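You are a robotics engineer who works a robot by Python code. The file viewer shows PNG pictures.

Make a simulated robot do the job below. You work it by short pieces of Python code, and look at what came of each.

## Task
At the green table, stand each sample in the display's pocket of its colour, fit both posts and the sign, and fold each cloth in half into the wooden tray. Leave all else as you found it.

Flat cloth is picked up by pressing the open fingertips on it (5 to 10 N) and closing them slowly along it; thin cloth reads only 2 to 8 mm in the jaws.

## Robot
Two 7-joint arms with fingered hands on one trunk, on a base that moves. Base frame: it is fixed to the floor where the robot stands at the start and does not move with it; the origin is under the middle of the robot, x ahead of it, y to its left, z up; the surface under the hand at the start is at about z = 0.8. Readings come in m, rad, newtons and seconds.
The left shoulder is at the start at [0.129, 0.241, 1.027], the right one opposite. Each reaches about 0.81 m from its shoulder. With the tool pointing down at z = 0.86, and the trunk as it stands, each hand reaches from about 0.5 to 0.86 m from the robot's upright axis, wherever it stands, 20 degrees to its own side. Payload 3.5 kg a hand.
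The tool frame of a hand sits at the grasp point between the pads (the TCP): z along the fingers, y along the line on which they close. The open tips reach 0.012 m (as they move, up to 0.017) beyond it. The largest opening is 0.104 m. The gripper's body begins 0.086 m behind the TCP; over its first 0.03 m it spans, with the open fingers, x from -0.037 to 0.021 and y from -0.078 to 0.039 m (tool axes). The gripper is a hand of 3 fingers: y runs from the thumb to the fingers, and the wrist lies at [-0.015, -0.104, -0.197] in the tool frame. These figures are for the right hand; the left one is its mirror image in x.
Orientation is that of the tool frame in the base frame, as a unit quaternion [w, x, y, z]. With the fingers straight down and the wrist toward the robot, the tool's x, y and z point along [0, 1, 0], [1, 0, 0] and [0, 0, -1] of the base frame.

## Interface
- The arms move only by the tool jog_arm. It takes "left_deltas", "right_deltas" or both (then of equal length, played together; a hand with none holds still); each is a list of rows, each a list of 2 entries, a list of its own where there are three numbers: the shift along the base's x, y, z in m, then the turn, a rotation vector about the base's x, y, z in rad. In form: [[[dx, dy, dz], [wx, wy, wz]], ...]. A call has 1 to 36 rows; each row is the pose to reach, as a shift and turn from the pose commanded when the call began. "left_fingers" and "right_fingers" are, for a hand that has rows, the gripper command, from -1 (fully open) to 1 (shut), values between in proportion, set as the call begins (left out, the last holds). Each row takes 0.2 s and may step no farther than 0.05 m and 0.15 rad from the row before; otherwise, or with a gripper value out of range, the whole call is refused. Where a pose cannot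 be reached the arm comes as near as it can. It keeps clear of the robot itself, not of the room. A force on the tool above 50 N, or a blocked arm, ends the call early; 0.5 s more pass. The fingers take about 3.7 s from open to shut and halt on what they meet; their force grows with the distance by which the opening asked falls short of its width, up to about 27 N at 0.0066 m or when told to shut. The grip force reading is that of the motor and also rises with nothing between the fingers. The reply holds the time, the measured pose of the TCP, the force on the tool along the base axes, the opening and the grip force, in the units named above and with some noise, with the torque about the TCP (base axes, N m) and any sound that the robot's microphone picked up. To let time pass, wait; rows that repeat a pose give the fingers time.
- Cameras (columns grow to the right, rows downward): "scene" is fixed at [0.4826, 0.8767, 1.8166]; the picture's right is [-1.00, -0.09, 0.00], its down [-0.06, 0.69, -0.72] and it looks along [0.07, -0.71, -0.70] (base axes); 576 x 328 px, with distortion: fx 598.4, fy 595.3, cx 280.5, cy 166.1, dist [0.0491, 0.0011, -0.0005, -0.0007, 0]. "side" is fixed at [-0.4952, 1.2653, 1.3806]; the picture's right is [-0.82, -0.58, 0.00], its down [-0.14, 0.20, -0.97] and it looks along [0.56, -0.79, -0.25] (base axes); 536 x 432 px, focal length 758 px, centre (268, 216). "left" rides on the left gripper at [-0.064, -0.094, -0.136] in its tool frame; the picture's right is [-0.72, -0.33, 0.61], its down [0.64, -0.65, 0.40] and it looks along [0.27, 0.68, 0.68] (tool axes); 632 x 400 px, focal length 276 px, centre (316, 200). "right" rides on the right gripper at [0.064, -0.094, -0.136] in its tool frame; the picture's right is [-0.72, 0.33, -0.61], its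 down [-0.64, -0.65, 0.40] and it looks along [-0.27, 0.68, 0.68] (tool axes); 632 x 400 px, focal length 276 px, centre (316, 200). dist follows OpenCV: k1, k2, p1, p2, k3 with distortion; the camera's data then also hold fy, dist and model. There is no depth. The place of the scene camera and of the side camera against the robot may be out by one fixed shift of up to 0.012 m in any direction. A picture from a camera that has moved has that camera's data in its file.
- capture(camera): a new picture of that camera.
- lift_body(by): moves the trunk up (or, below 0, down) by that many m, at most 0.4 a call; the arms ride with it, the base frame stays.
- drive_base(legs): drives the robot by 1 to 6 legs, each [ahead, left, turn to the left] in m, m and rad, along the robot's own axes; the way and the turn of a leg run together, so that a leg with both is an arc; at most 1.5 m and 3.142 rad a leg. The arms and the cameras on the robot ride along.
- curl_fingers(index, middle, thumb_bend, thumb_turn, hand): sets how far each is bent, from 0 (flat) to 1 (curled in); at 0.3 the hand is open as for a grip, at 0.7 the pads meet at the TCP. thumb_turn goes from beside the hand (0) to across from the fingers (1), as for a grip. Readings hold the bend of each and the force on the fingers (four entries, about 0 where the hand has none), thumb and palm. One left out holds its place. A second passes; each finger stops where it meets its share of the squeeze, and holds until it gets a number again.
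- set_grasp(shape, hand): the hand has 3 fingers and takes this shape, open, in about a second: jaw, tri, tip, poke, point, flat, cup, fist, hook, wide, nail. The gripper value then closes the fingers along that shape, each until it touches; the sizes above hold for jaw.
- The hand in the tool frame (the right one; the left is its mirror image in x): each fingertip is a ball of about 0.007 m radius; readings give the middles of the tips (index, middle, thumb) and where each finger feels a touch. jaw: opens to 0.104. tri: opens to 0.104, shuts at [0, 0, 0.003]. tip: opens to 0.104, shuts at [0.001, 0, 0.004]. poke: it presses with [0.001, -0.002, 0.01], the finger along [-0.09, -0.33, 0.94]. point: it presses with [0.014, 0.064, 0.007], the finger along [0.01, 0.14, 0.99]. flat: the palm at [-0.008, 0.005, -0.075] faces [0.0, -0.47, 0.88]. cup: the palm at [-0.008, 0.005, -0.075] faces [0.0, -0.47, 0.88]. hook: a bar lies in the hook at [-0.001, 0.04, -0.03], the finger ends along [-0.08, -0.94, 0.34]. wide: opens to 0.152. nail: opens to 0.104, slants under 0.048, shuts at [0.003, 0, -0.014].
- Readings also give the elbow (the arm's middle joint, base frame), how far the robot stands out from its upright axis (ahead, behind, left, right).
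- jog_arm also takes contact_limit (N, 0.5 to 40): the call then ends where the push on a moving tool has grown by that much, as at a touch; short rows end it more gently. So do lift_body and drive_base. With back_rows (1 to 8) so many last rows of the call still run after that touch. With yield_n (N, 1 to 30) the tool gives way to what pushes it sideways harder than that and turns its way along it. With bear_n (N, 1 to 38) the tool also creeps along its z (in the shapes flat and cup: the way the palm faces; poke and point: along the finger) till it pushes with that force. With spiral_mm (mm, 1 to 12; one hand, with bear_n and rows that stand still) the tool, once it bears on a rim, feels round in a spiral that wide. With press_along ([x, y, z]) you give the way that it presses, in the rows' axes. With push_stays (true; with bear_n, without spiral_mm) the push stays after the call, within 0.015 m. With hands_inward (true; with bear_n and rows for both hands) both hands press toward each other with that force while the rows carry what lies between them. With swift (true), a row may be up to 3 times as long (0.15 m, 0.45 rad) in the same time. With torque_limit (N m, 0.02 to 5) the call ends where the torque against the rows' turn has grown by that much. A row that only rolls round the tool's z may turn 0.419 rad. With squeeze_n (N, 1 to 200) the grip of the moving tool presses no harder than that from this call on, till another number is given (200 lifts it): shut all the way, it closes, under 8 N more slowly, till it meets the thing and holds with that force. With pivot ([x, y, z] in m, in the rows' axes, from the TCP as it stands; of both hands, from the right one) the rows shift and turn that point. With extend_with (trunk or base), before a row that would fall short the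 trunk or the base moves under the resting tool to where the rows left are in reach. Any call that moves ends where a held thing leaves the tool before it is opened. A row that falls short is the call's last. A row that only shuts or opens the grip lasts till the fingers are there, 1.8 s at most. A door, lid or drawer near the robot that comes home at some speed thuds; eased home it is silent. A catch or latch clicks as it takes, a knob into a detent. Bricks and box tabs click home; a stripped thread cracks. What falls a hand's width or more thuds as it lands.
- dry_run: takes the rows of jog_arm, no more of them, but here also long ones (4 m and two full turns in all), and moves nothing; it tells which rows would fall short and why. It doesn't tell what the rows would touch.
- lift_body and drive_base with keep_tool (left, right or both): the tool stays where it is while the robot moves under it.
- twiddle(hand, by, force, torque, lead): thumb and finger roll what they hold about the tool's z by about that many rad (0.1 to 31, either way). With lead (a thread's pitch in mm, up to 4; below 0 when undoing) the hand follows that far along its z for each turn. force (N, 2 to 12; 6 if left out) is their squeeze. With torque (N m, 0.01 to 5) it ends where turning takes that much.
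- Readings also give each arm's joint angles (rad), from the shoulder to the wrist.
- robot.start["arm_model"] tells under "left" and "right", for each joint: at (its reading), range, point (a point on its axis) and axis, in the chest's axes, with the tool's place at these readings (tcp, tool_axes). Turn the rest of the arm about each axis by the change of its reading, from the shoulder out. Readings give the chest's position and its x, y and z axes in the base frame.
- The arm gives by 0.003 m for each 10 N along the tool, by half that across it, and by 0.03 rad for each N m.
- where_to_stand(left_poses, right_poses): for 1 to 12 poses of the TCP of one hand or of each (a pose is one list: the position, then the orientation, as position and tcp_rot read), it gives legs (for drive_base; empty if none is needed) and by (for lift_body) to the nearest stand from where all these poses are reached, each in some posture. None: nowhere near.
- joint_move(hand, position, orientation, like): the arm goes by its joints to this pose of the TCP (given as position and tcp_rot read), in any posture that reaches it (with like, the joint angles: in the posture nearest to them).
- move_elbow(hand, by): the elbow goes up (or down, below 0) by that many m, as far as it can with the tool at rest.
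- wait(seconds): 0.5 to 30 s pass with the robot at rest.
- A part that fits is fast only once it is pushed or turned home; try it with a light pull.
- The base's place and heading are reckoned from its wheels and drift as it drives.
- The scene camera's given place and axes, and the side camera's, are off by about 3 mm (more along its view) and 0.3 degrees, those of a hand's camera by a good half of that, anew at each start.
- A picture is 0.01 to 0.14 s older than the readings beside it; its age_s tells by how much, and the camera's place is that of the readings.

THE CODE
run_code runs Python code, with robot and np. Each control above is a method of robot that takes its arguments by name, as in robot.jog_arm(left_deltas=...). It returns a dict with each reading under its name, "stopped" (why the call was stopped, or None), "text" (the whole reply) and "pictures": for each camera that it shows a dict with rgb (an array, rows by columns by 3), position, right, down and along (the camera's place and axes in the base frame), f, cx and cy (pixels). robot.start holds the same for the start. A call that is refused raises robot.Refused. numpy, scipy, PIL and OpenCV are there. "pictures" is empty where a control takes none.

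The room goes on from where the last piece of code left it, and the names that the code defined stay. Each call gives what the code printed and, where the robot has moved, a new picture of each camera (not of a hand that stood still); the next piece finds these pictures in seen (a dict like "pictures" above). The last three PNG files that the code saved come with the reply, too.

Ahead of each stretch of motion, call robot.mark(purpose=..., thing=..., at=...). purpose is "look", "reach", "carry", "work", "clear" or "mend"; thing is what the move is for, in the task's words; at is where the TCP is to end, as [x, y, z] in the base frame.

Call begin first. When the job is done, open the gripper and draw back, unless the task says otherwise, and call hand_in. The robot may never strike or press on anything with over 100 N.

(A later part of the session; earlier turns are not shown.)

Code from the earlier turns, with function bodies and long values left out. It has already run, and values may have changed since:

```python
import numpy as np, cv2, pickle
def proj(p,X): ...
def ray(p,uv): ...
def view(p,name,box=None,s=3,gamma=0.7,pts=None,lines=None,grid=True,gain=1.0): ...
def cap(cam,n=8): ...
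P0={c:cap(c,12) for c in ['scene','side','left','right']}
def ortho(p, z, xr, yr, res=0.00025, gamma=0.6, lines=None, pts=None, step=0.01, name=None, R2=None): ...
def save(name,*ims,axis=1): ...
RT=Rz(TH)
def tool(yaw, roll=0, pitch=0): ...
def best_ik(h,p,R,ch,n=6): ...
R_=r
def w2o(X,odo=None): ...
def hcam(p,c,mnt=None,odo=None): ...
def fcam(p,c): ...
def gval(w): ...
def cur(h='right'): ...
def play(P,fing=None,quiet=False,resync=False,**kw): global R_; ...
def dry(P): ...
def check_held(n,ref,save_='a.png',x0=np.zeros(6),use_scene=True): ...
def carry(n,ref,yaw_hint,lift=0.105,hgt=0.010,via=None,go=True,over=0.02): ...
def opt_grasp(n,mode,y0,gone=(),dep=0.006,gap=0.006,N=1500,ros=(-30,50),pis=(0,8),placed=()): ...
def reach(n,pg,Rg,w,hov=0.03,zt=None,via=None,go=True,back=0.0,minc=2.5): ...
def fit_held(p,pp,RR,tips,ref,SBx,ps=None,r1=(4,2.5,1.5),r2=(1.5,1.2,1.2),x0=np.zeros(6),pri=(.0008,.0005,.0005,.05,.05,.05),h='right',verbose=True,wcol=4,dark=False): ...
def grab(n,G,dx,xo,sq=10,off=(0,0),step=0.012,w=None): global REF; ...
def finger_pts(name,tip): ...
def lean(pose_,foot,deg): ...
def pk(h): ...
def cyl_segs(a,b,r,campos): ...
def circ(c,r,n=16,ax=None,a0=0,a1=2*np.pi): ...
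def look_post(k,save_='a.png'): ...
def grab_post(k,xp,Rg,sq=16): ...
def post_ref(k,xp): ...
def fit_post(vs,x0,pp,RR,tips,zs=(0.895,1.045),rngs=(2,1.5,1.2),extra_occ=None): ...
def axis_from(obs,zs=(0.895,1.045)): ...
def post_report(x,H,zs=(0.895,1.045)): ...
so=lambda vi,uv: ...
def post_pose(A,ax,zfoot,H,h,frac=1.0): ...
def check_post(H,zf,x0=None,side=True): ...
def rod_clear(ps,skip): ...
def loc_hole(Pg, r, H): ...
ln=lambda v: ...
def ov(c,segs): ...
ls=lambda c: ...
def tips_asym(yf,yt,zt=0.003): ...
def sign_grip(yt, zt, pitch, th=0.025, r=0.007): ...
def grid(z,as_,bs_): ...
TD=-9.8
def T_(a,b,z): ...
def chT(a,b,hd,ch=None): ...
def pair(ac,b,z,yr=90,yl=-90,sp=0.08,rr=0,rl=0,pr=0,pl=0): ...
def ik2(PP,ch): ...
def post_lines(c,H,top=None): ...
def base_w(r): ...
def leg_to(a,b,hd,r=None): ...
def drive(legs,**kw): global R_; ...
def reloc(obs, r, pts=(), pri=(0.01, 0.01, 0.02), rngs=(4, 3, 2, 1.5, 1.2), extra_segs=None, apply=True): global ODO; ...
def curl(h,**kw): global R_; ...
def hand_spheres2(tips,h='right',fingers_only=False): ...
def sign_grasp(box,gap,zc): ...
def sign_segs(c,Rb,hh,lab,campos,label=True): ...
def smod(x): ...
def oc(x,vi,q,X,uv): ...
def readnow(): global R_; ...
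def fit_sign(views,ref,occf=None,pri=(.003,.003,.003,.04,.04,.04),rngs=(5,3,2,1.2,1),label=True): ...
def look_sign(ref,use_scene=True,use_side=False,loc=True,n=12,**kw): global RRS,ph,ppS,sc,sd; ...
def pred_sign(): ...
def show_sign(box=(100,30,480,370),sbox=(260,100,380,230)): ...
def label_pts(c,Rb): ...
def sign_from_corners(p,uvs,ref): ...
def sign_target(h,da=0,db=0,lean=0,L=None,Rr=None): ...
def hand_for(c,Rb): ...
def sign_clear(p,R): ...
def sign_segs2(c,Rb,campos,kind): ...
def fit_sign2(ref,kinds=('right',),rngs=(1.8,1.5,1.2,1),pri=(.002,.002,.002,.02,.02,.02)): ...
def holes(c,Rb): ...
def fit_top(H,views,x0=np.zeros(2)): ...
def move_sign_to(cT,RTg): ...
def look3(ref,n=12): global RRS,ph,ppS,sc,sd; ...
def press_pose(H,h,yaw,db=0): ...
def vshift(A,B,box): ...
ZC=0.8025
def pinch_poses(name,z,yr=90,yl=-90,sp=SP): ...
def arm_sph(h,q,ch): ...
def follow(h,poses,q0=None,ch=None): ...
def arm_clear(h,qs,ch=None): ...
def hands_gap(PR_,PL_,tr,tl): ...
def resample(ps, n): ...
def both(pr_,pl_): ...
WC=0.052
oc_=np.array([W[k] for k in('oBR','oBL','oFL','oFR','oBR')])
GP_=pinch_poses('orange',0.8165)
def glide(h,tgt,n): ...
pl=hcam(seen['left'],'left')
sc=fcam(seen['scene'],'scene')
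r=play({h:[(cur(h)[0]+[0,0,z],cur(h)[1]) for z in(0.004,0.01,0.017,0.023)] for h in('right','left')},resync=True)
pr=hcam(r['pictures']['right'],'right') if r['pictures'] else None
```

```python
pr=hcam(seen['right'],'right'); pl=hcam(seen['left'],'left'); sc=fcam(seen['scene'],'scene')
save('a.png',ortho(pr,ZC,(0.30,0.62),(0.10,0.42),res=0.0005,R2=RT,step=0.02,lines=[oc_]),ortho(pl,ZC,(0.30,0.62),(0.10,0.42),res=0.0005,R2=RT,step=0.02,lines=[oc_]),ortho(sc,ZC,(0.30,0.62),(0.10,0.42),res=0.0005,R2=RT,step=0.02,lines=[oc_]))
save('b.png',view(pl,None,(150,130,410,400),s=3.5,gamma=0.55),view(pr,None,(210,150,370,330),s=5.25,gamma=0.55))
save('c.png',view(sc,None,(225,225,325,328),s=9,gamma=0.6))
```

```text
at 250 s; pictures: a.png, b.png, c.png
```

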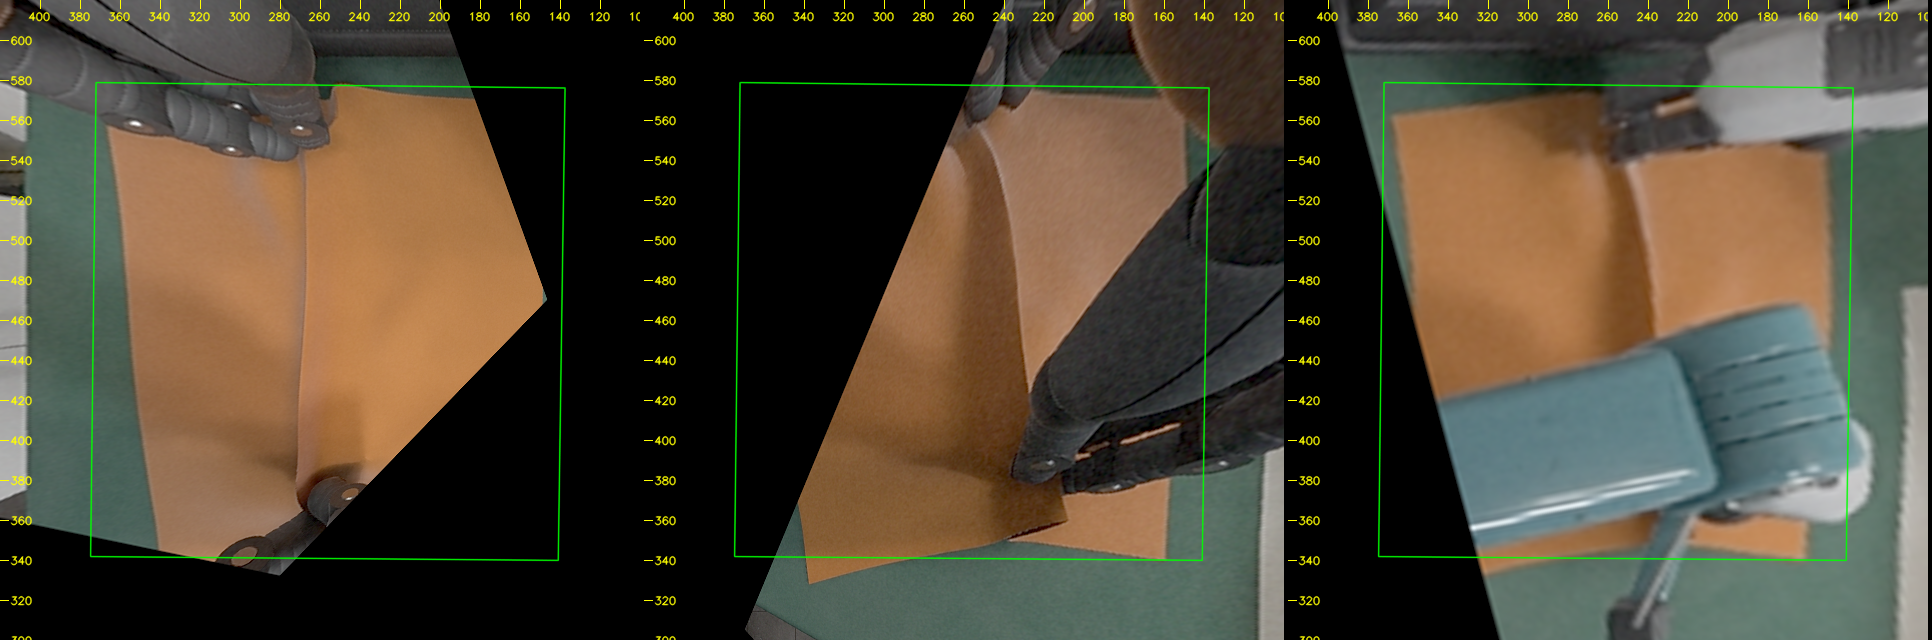

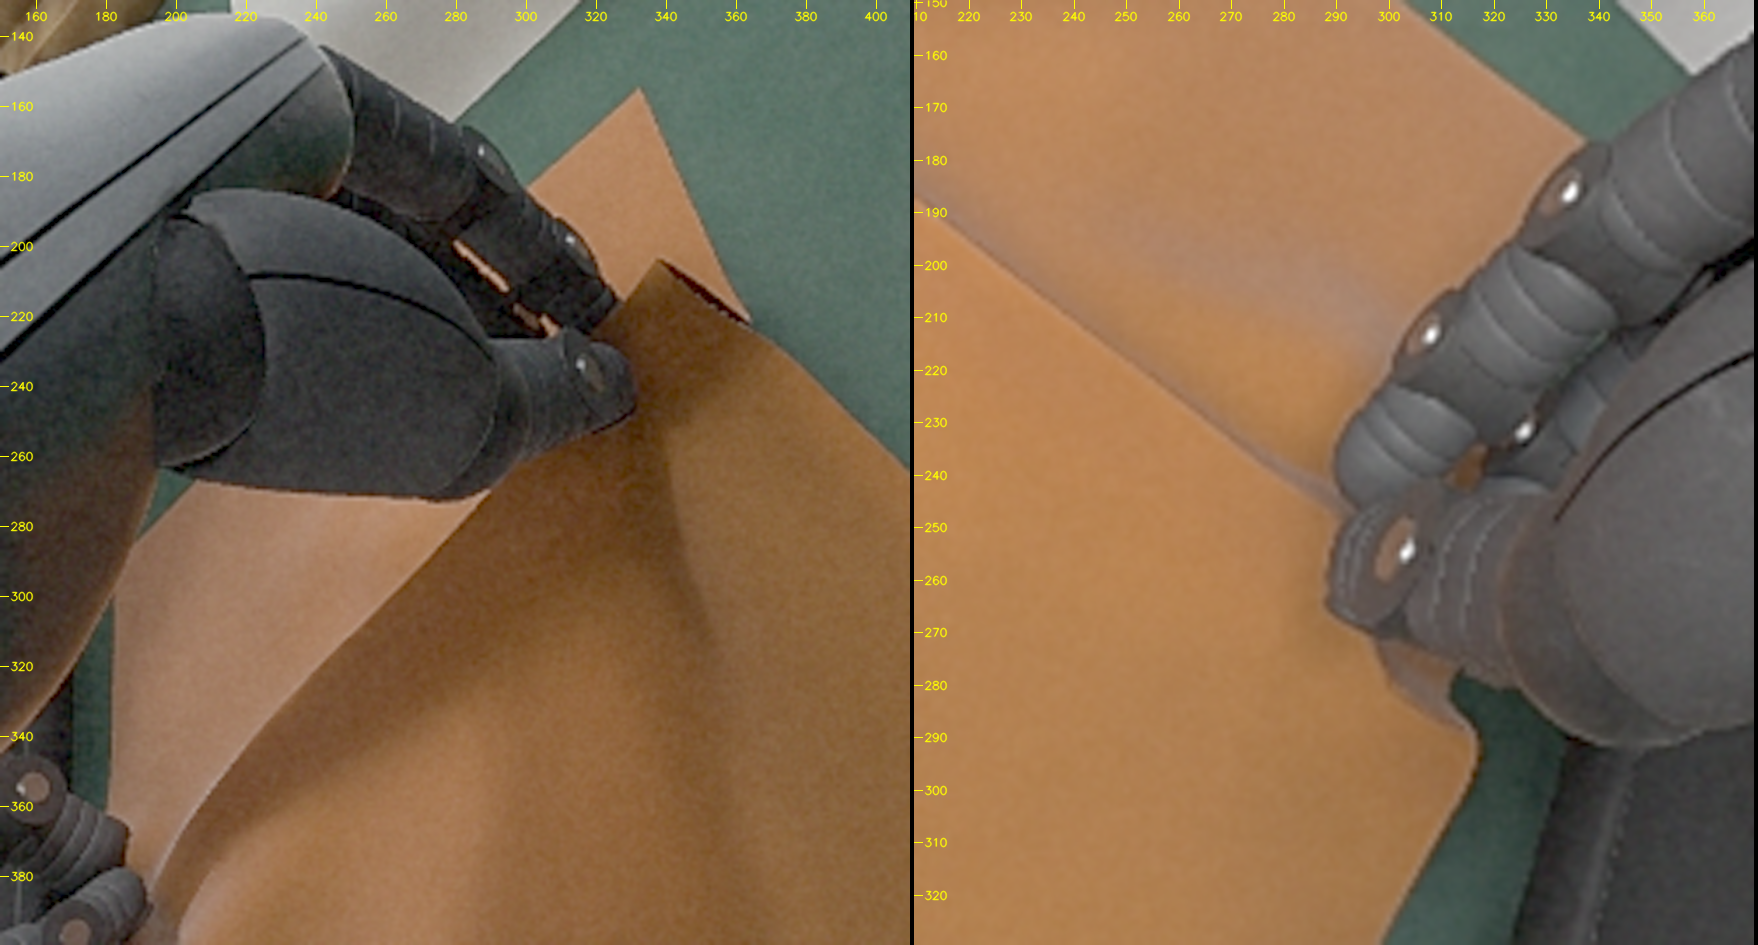

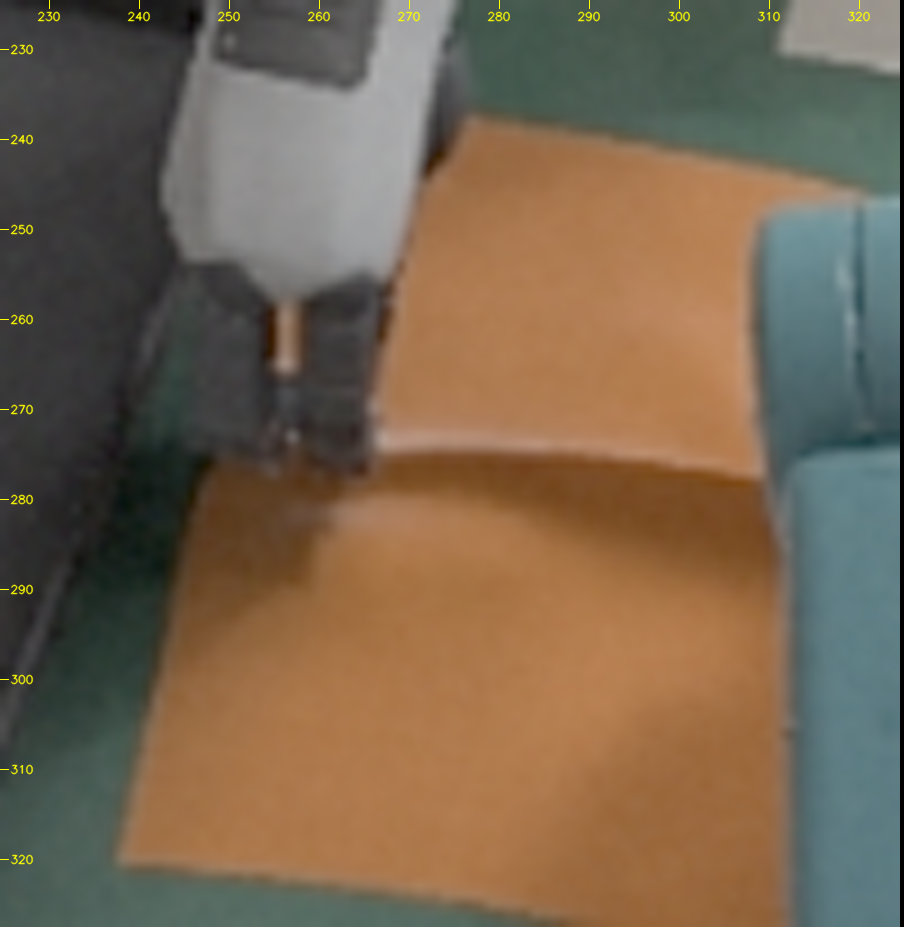

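```python
pR,RR_=GP_['right']; tgt=(pR+RT@[-0.003,0.0035,0],RR_)
p0,R0=cur('right')
ps=[(p0+(tgt[0]-p0)*[f,f,0]+[0,0,z],RR_) for f,z in((0.1,0.004),(0.3,0.008),(0.5,0.010),(0.7,0.010),(0.9,0.009),(1,0.007),(1,0.003),(1,-0.002),(1,-0.007),(1,-0.010))]
robot.mark(purpose='mend',thing='cloth',at=w2o(tgt[0]).tolist())
r=play({'right':ps},{'right':gval(WC)},squeeze_n=15)
pr=hcam(cap('right',2),'right'); pl=hcam(cap('left',2),'left')
save('b.png',view(pl,None,(100,260,300,400),s=4.5,gamma=0.55),view(pr,None,(210,150,380,360),s=4.5,gamma=0.55))
```

```text
right err mm [ 0.2 -0.4 -0.2] deg [-0.1   0.13 -0.15]
t 252.4 stopped None
right p [0.578, 0.1554, 0.8164] F [0.1, -0.3, -0.1] M [0.05, 0.01, 0.02] w 0.0489 gf 0.1 bend [0.5, 0.5, 0.51, 1.0] ff [0.1, 0.1, 0.0, 0.0, 0.0, 0.1]
right joints allow a turn about the tool's z of: [1.92, -0.524]
at 252 s; pictures: scene, right, side, b.png
```

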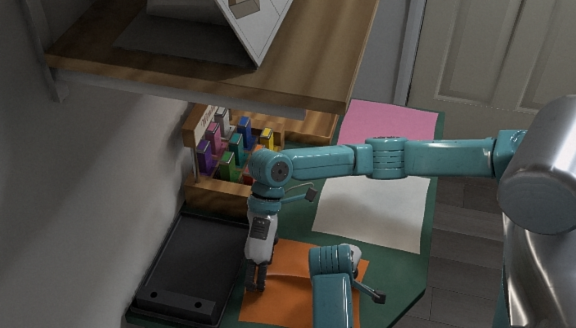

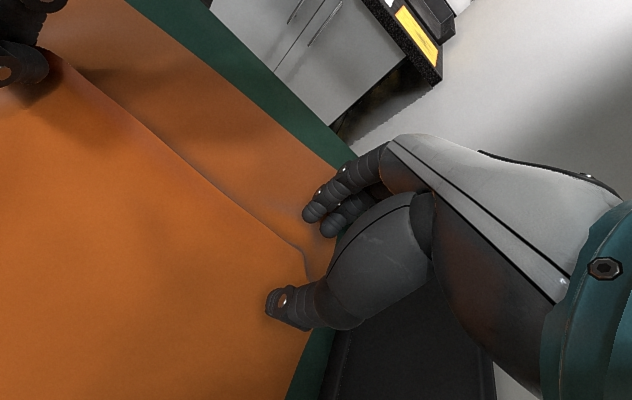

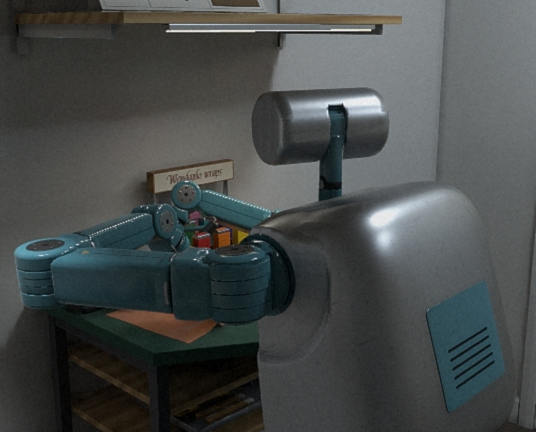

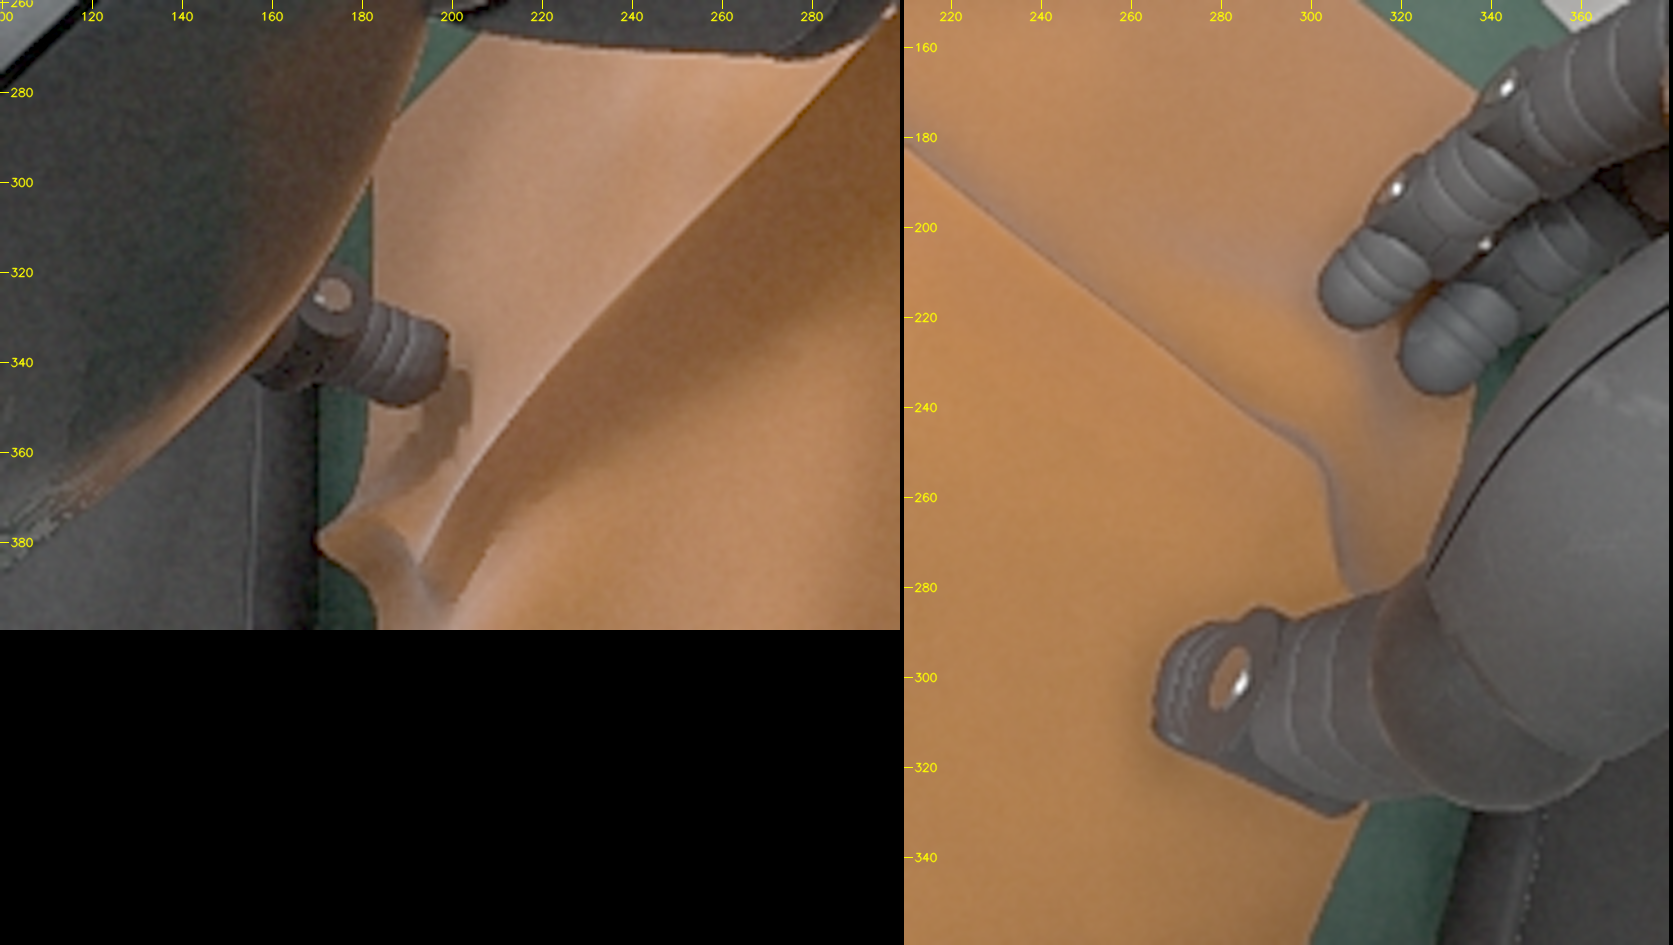

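```python
r=play({'right':[cur('right')]*4},bear_n=6)
r=play({'right':[cur('right')]*12},{'right':1},bear_n=6,squeeze_n=15)
print(r['right_fingertips'],r['left_fingertips'])
pr=hcam(cap('right',2),'right'); pl=hcam(cap('left',2),'left')
save('b.png',view(pl,None,(100,260,300,400),s=4.5,gamma=0.55),view(pr,None,(210,150,380,360),s=4.5,gamma=0.55))
```

```text
right err mm [ 0.7  0.1 -4.7] deg [-0.01 -0.11 -0.15]
t 253.7 stopped None
right p [0.5785, 0.1559, 0.8119] F [0.8, -1.0, 6.2] M [0.22, -0.01, 0.04] w 0.0519 gf 0.1 bend [0.51, 0.5, 0.5, 1.0] ff [0.6, 0.1, 0.0, 0.1, 0.1, 0.1]
right joints allow a turn about the tool's z of: [1.745, -0.524]
right err mm [ 0.  -1.1 -0.5] deg [-0.11  0.01 -0.  ]
t 258.6 stopped None
right p [0.5785, 0.1548, 0.8114] F [0.5, -2.5, 6.2] M [-0.06, 0.07, -0.01] w 0.0036 gf 15.5 bend [0.71, 0.69, 0.66, 1.0] ff [0.0, 0.1, 0.1, 0.0, 0.0, 0.0]
right joints allow a turn about the tool's z of: [1.745, -0.524]
[[0.0075, -0.0013, 0.0026], [-0.0111, 0.0105, 0.0019], [-0.0013, -0.01, 0.0018]] [[-0.0061, 0.0231, 0.0027], [0.0109, 0.0151, 0.0028], [-0.0009, 0.0096, -0.0015]]
at 259 s; pictures: scene, right, side, b.png
```

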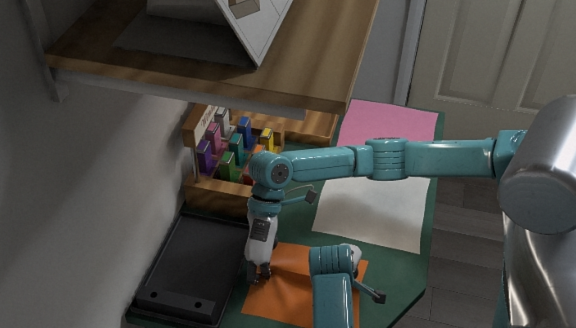

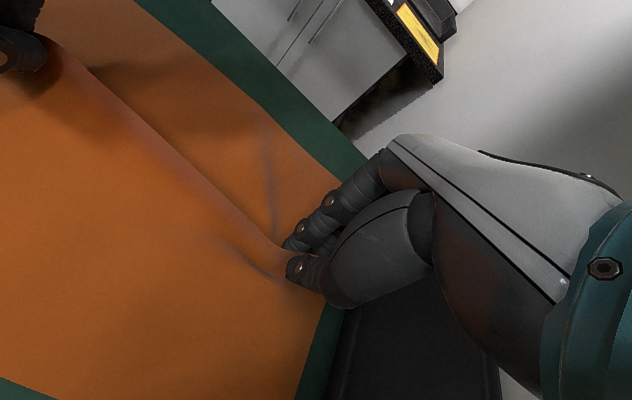

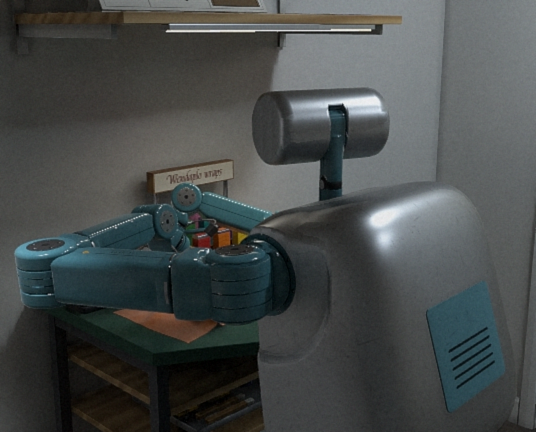

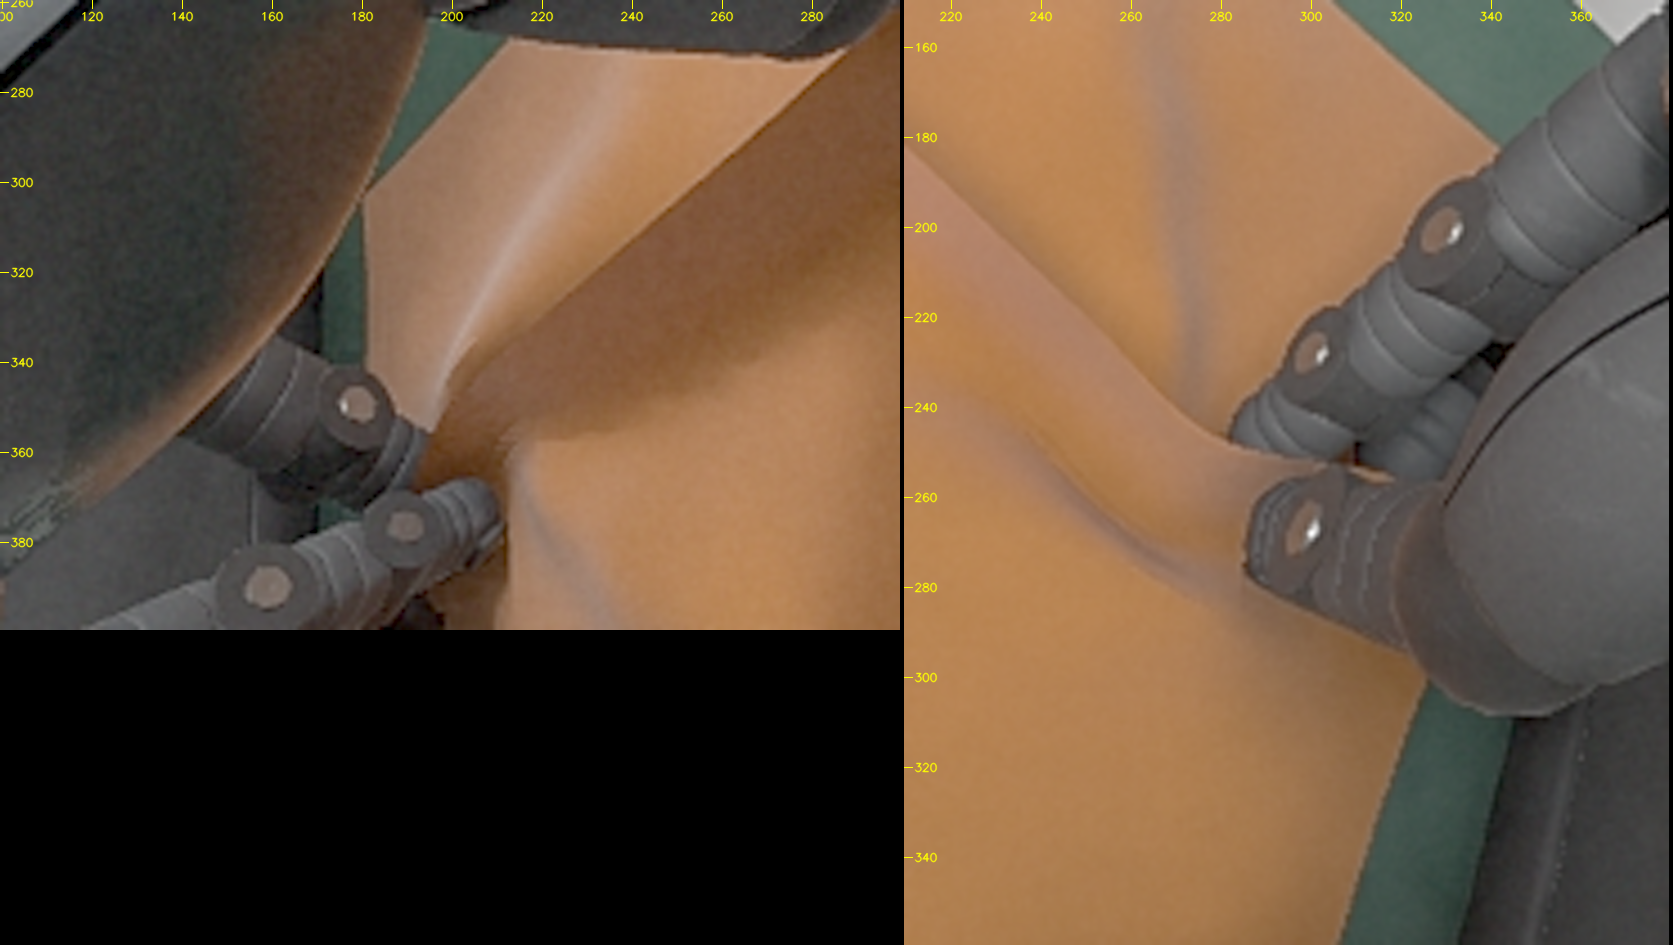

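```python
def pinch_pt(h,r=None):
    r=R_ if r is None else r; t=np.array(r[h+'_fingertips']); return (t[2]+(t[0]+t[1])/2)/2
G_={h:pinch_pt(h) for h in('right','left')}; print(G_)
def at_pinch(h,X,R): return (np.array(X)-R@G_[h],R)
def pinch_w(h): p,R=cur(h); return p+R@G_[h]
print({h:(pinch_w(h)@RT).round(4) for h in G_})
XR,XL=pinch_w('right'),pinch_w('left'); Dp=np.linalg.norm((XR-XL)[:2]); print(Dp)
m=((XR+XL)/2)@RT; Rr,Rl=cur('right')[1],cur('left')[1]
P={'right':[],'left':[]}
for z in(0.818,0.828,0.84,0.855,0.873,0.893,0.913,0.933,0.95,0.962,0.968):
    f=min(1,(z-0.81)/0.08)
    xr=XR+(T_(m[0]+Dp/2,m[1],0)-XR)*f; xl=XL+(T_(m[0]-Dp/2,m[1],0)-XL)*f
    P['right'].append(at_pinch('right',[xr[0],xr[1],z],Rr)); P['left'].append(at_pinch('left',[xl[0],xl[1],max(XL[2],z-0.002)],Rl))
print(dry(P))
robot.mark(purpose='work',thing='cloth',at=w2o(P['right'][-1][0]).tolist())
r=play(P,resync=True)
print(r['right_fingertips'],r['left_fingertips'])
```

```text
{'right': array([-0.0016, -0.0027,  0.002 ]), 'left': array([0.0007, 0.0143, 0.0006])}
{'right': array([0.5442, 0.2549, 0.8094]), 'left': array([0.3768, 0.243 , 0.8291])}
0.16782404089584974
every row is in reach
right err mm [-1.3  1.4 -3. ] deg [ 0.14  0.22 -0.  ]
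left err mm [0.2 0.5 0.6] deg [0. 0. 0.]
t 261.2 stopped None
right p [0.5764, 0.1503, 0.967] F [-0.6, 1.0, -1.0] M [-0.04, 0.01, 0.0] w 0.0033 gf 14.9 bend [0.71, 0.7, 0.67, 1.0] ff [0.1, 0.0, 0.1, 0.0, 0.0, 0.1]
left p [0.4156, 0.1895, 0.9672] F [-0.1, -0.7, -0.4] M [0.03, -0.11, 0.03] w 0.0093 gf 14.9 bend [0.58, 0.64, 0.7, 1.0] ff [0.0, 0.0, 0.0, 0.0, 0.0, 0.0]
left joints allow a turn about the tool's z of: [2.443, -3.665] | right joints allow a turn about the tool's z of: [2.793, -0.349]
[[0.0072, 0.0001, 0.0026], [-0.0111, 0.0105, 0.0019], [-0.0008, -0.0089, 0.0024]] [[-0.0061, 0.0231, 0.0027], [0.0109, 0.0151, 0.0028], [-0.0009, 0.0096, -0.0015]]
at 262 s; pictures: scene, right, left, side
```

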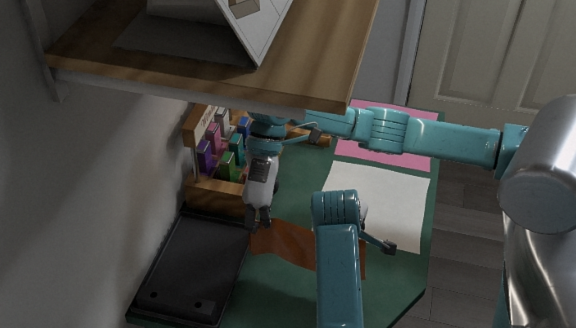

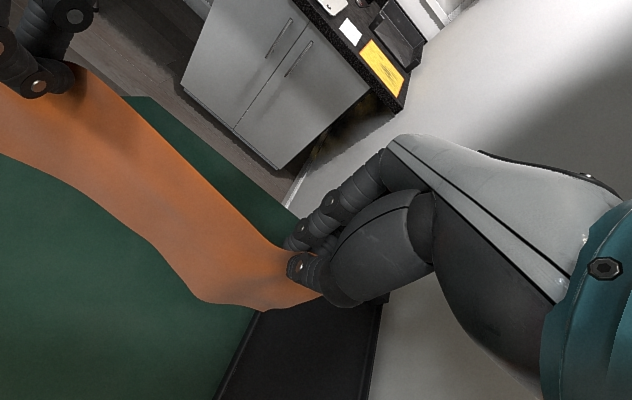

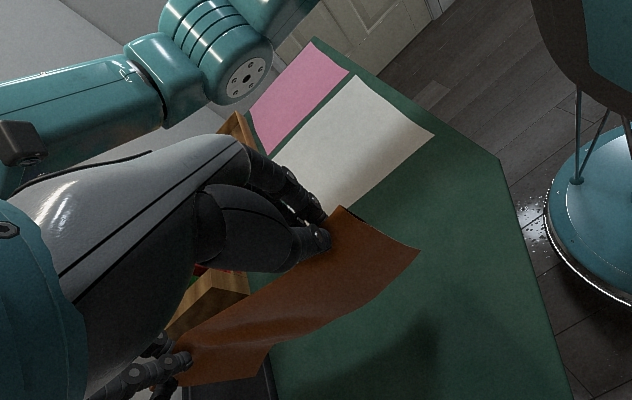

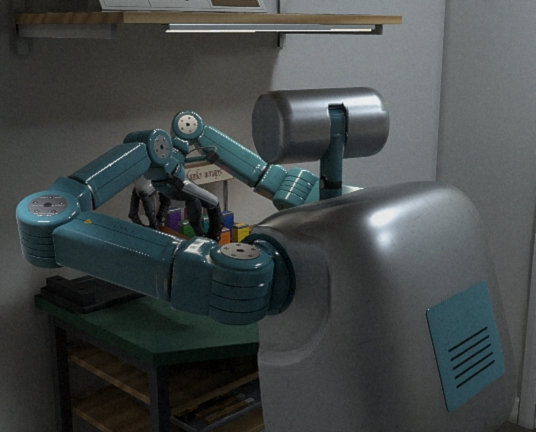

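```python
pr=hcam(cap('right',3),'right'); pl=hcam(cap('left',3),'left'); sc=fcam(cap('scene',3),'scene'); sd=fcam(cap('side',3),'side')
save('a.png',view(pl,None,(130,180,450,400),s=4,gamma=0.5))
save('b.png',view(pr,None,(0,40,360,330),s=3.5,gamma=0.5))
save('c.png',view(sc,None,(230,195,390,300),s=8,gamma=0.5))
```

```text
at 262 s; pictures: a.png, b.png, c.png
```

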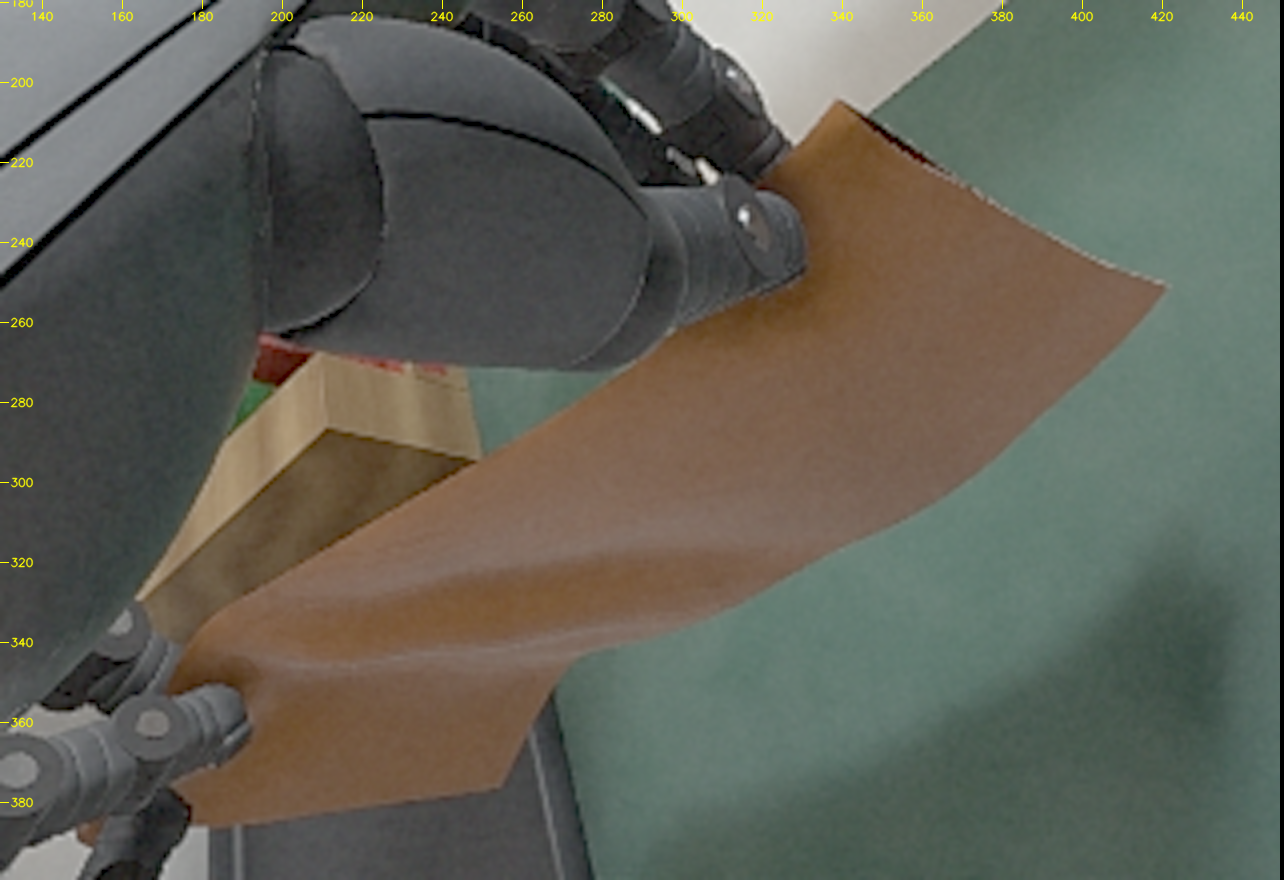

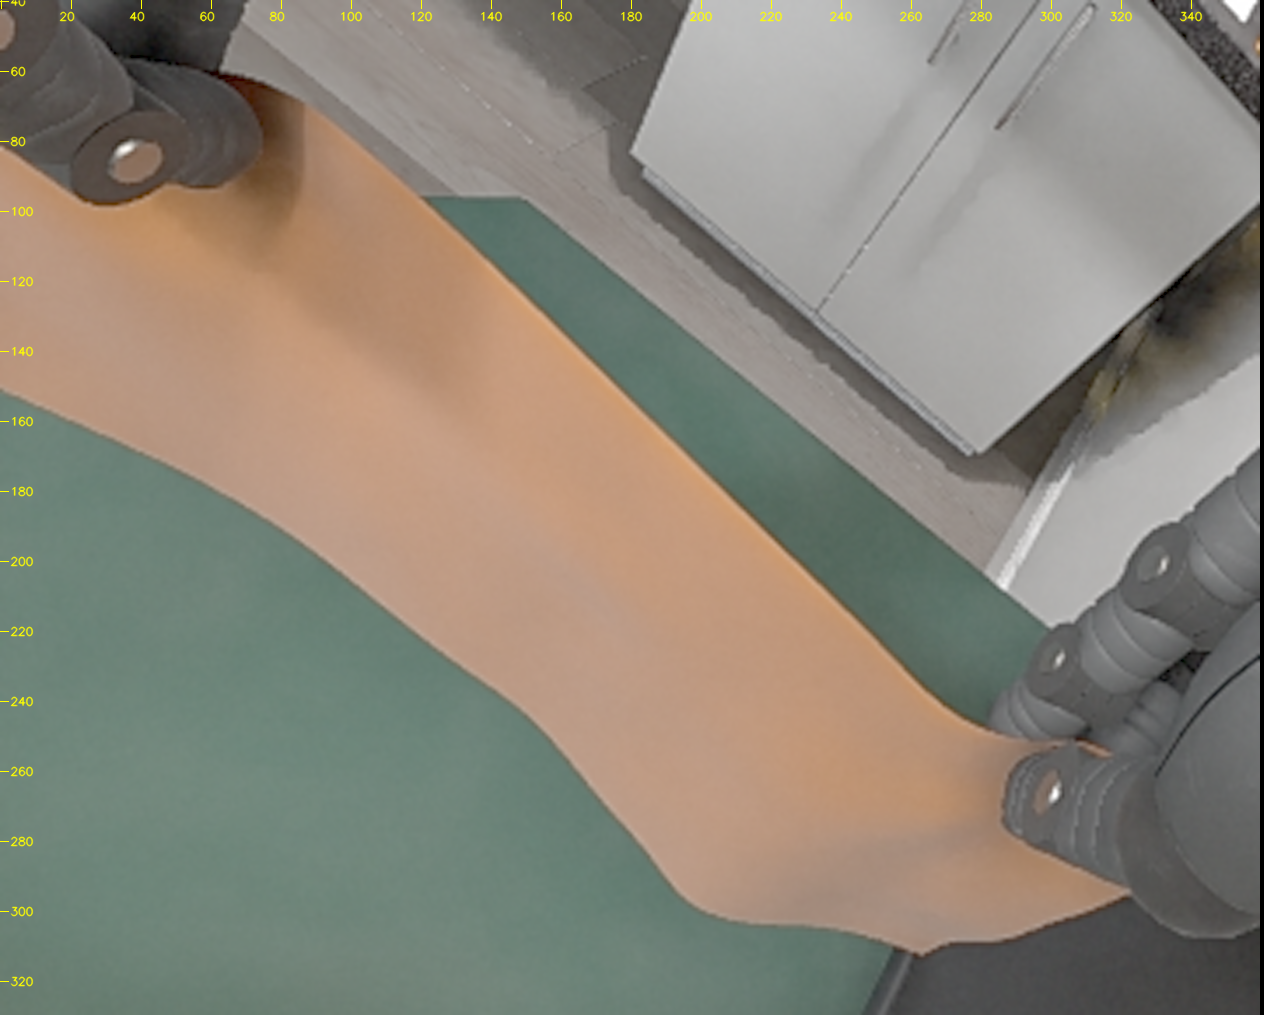

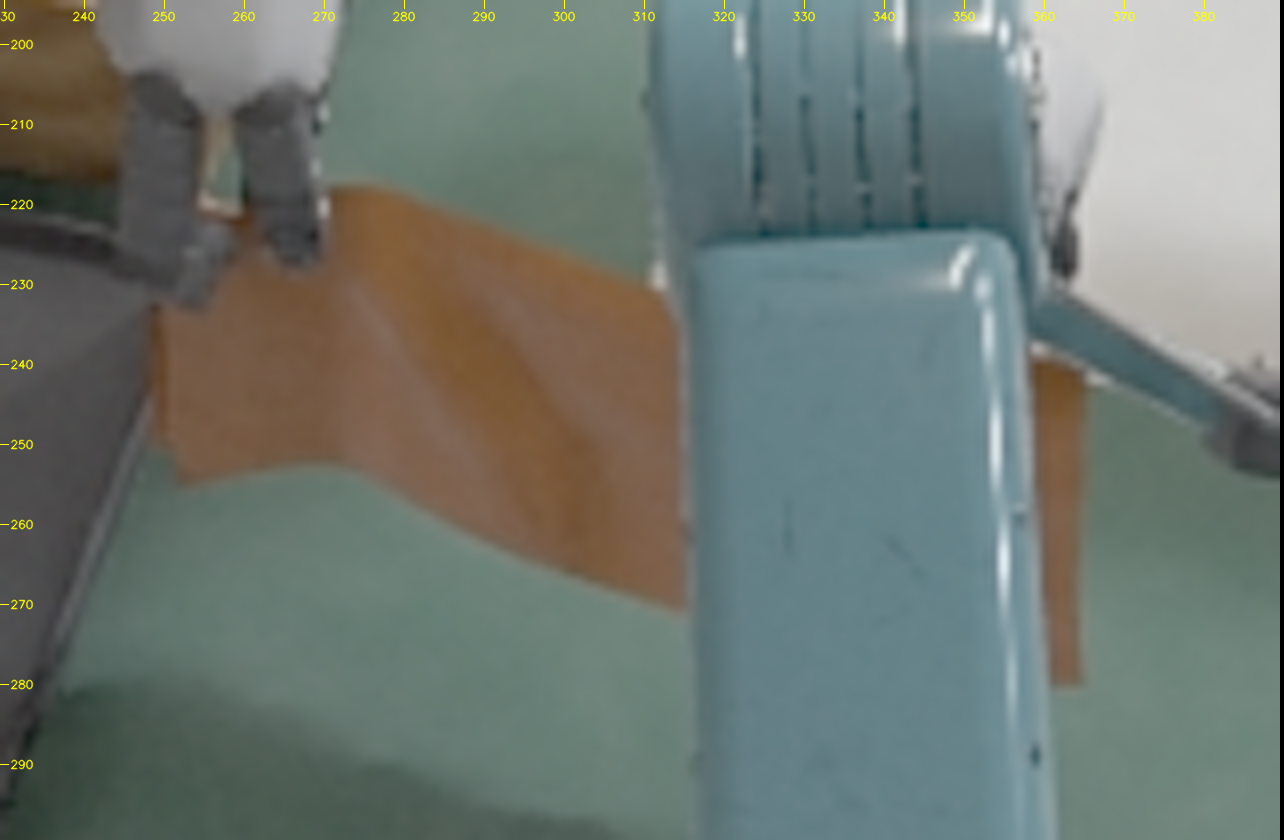

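```python
def tri2(*obs):
    A_=np.zeros((3,3)); b_=np.zeros(3)
    for p,uv in obs:
        d=np.array(ray(p,uv)); d=d[1] if d.ndim>1 else d; d=d/np.linalg.norm(d); M=np.eye(3)-np.outer(d,d); A_+=M; b_+=M@np.array(p['position'])
    X=np.linalg.solve(A_,b_); return X,[np.round(proj(p,X[None])[0]-uv,1) for p,uv in obs]
print(ray(pl,(300,200)))
for nm,obs in(('near fold end',((pl,(339,204.5)),(sc,(365,240)))),('near corner +b',((pl,(421,251)),(sc,(364.7,280.3)))),('far corner +b',((pl,(254.5,376)),(sc,(252.3,255.5)))),('far corner -b',((pr,(263,312.5)),(sc,(248,250)))),('wave',((pl,(272,345)),(sc,(273,252.5))))):
    X,e=tri2(*obs); print(nm,(X@RT).round(4),e)
print({h:(pinch_w(h)@RT).round(4) for h in G_})
```

```text
(array([0.3709, 0.301 , 1.1027]), array([ 0.168 , -0.7463, -0.644 ]))
near fold end [0.3508 0.2444 0.9695] [array([1. , 1.7]), array([ 0.3, -0.6])]
near corner +b [0.3399 0.2479 0.851 ] [array([ 0.1, -0. ]), array([-0., -0.])]
far corner +b [0.5664 0.2515 0.858 ] [array([0.4, 0.3]), array([-0. , -0.2])]
far corner -b [0.5762 0.2464 0.8651] [array([0.5, 0.4]), array([0.2, 0.2])]
wave [0.5272 0.2379 0.8636] [array([0.3, 0.2]), array([-0. , -0.1])]
{'right': array([0.5429, 0.2501, 0.965 ]), 'left': array([0.3767, 0.2494, 0.9666])}
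at 262 s; pictures: none, as the robot has not moved
```

```python
s0=fcam(P0['side'],'side')
def on_b(p,uv,b):
    o,d=ray(p,uv); o=o@RT; d=d@RT; t=(b-o[1])/d[1]; return (o+t*d).round(3)
for uv in((379,425),(392,425),(279,425),(290,425),(150,400),(168,400)):
    print(uv,[on_b(s0,uv,b) for b in((-0.37,-0.33) if uv[0]>200 else (0.36,0.40))])
save('a.png',view(s0,None,(130,330,536,432),s=4,gamma=0.45))
TA=0.6355
def lay_pose(b,z,yr=80,yl=-90,da=0,D=None):
    D=Dp if D is None else D
    return {'right':at_pinch('right',T_(TA+da+D/2,b,z),tool(TD+yr,0,0)),'left':at_pinch('left',T_(TA+da-D/2,b,z),tool(TD+yl,0,0))}
def ikw(h,P,ch): return best_ik(h,P[0],P[1],ch,n=3)[0]
for yr in(80,70):
  for a in(0.02,-0.01,-0.04):
    for hd in(6,14,22):
        out=[]
        for b in(-0.22,-0.3,-0.38):
            ch=chT(a,b,hd); A_=lay_pose(-0.2,0.96,yr); B_=lay_pose(-0.315,0.818,yr)
            out.append((b,[ikw(h,X[h],ch) for h in('right','left') for X in(A_,B_)]))
        print(yr,a,hd,out)
```

```text
(379, 425) [array([ 0.397, -0.37 ,  0.318]), array([ 0.369, -0.33 ,  0.346])]
(392, 425) [array([ 0.355, -0.37 ,  0.335]), array([ 0.327, -0.33 ,  0.363])]
(279, 425) [array([ 0.777, -0.37 ,  0.165]), array([ 0.739, -0.33 ,  0.197])]
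(290, 425) [array([ 0.73 , -0.37 ,  0.184]), array([ 0.693, -0.33 ,  0.215])]
(150, 400) [array([0.429, 0.36 , 0.656]), array([0.372, 0.4  , 0.692])]
(168, 400) [array([0.37 , 0.36 , 0.678]), array([0.316, 0.4  , 0.713])]
80 0.02 6 [(-0.22, [0.45, 0.45, 0.45, 0.3]), (-0.3, [-1, 0.45, 0.45, 0.45]), (-0.38, [-1, 0.3, 0.45, 0.45])]
80 0.02 14 [(-0.22, [0.45, 0.45, 0.45, 0.15]), (-0.3, [0.45, 0.45, 0.45, 0.3]), (-0.38, [-1, 0.45, 0.45, 0.45])]
80 0.02 22 [(-0.22, [0.45, 0.45, 0.15, -1]), (-0.3, [0.45, 0.45, 0.3, 0.15]), (-0.38, [0.45, 0.45, 0.45, 0.3])]
80 -0.01 6 [(-0.22, [-1, 0.45, 0.45, 0.3]), (-0.3, [-1, 0.3, 0.45, 0.45]), (-0.38, [-1, -1, 0.45, 0.45])]
80 -0.01 14 [(-0.22, [0.45, 0.45, 0.3, 0.02]), (-0.3, [-1, 0.45, 0.45, 0.3]), (-0.38, [-1, 0.45, 0.45, 0.45])]
80 -0.01 22 [(-0.22, [0.45, 0.45, 0.02, -1]), (-0.3, [0.45, 0.45, 0.15, -1]), (-0.38, [-1, 0.45, 0.3, 0.15])]
80 -0.04 6 [(-0.22, [-1, -1, 0.45, 0.15]), (-0.3, [-1, -1, 0.45, 0.45]), (-0.38, [-1, -1, 0.45, 0.45])]
80 -0.04 14 [(-0.22, [-1, 0.45, 0.15, -1]), (-0.3, [-1, 0.3, 0.45, 0.15]), (-0.38, [-1, -1, 0.45, 0.45])]
80 -0.04 22 [(-0.22, [0.45, 0.45, -1, -1]), (-0.3, [-1, 0.45, -1, -1]), (-0.38, [-1, 0.45, -1, -1])]
70 0.02 6 [(-0.22, [0.45, 0.45, 0.45, 0.3]), (-0.3, [-1, 0.45, 0.45, 0.45]), (-0.38, [-1, 0.45, 0.45, 0.45])]
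70 0.02 14 [(-0.22, [0.45, 0.45, 0.45, 0.15]), (-0.3, [0.45, 0.45, 0.45, 0.3]), (-0.38, [-1, 0.45, 0.45, 0.45])]
70 0.02 22 [(-0.22, [0.45, 0.45, 0.15, -1]), (-0.3, [0.45, 0.45, 0.3, 0.15]), (-0.38, [0.45, 0.45, 0.45, 0.3])]
70 -0.01 6 [(-0.22, [-1, 0.45, 0.45, 0.3]), (-0.3, [-1, 0.45, 0.45, 0.45]), (-0.38, [-1, -1, 0.45, 0.45])]
70 -0.01 14 [(-0.22, [0.45, 0.45, 0.3, 0.02]), (-0.3, [0.45, 0.45, 0.45, 0.3]), (-0.38, [-1, 0.45, 0.45, 0.45])]
70 -0.01 22 [(-0.22, [0.45, 0.45, 0.02, -1]), (-0.3, [0.45, 0.45, 0.15, -1]), (-0.38, [0.45, 0.45, 0.3, 0.15])]
70 -0.04 6 [(-0.22, [-1, -1, 0.45, 0.15]), (-0.3, [-1, -1, 0.45, 0.45]), (-0.38, [-1, -1, 0.45, 0.45])]
70 -0.04 14 [(-0.22, [0.15, 0.45, 0.15, -1]), (-0.3, [-1, 0.45, 0.45, 0.15]), (-0.38, [-1, 0.3, 0.45, 0.45])]
70 -0.04 22 [(-0.22, [0.45, 0.45, -1, -1]), (-0.3, [0.45, 0.45, -1, -1]), (-0.38, [-1, 0.45, -1, -1])]
at 262 s; pictures: a.png
```

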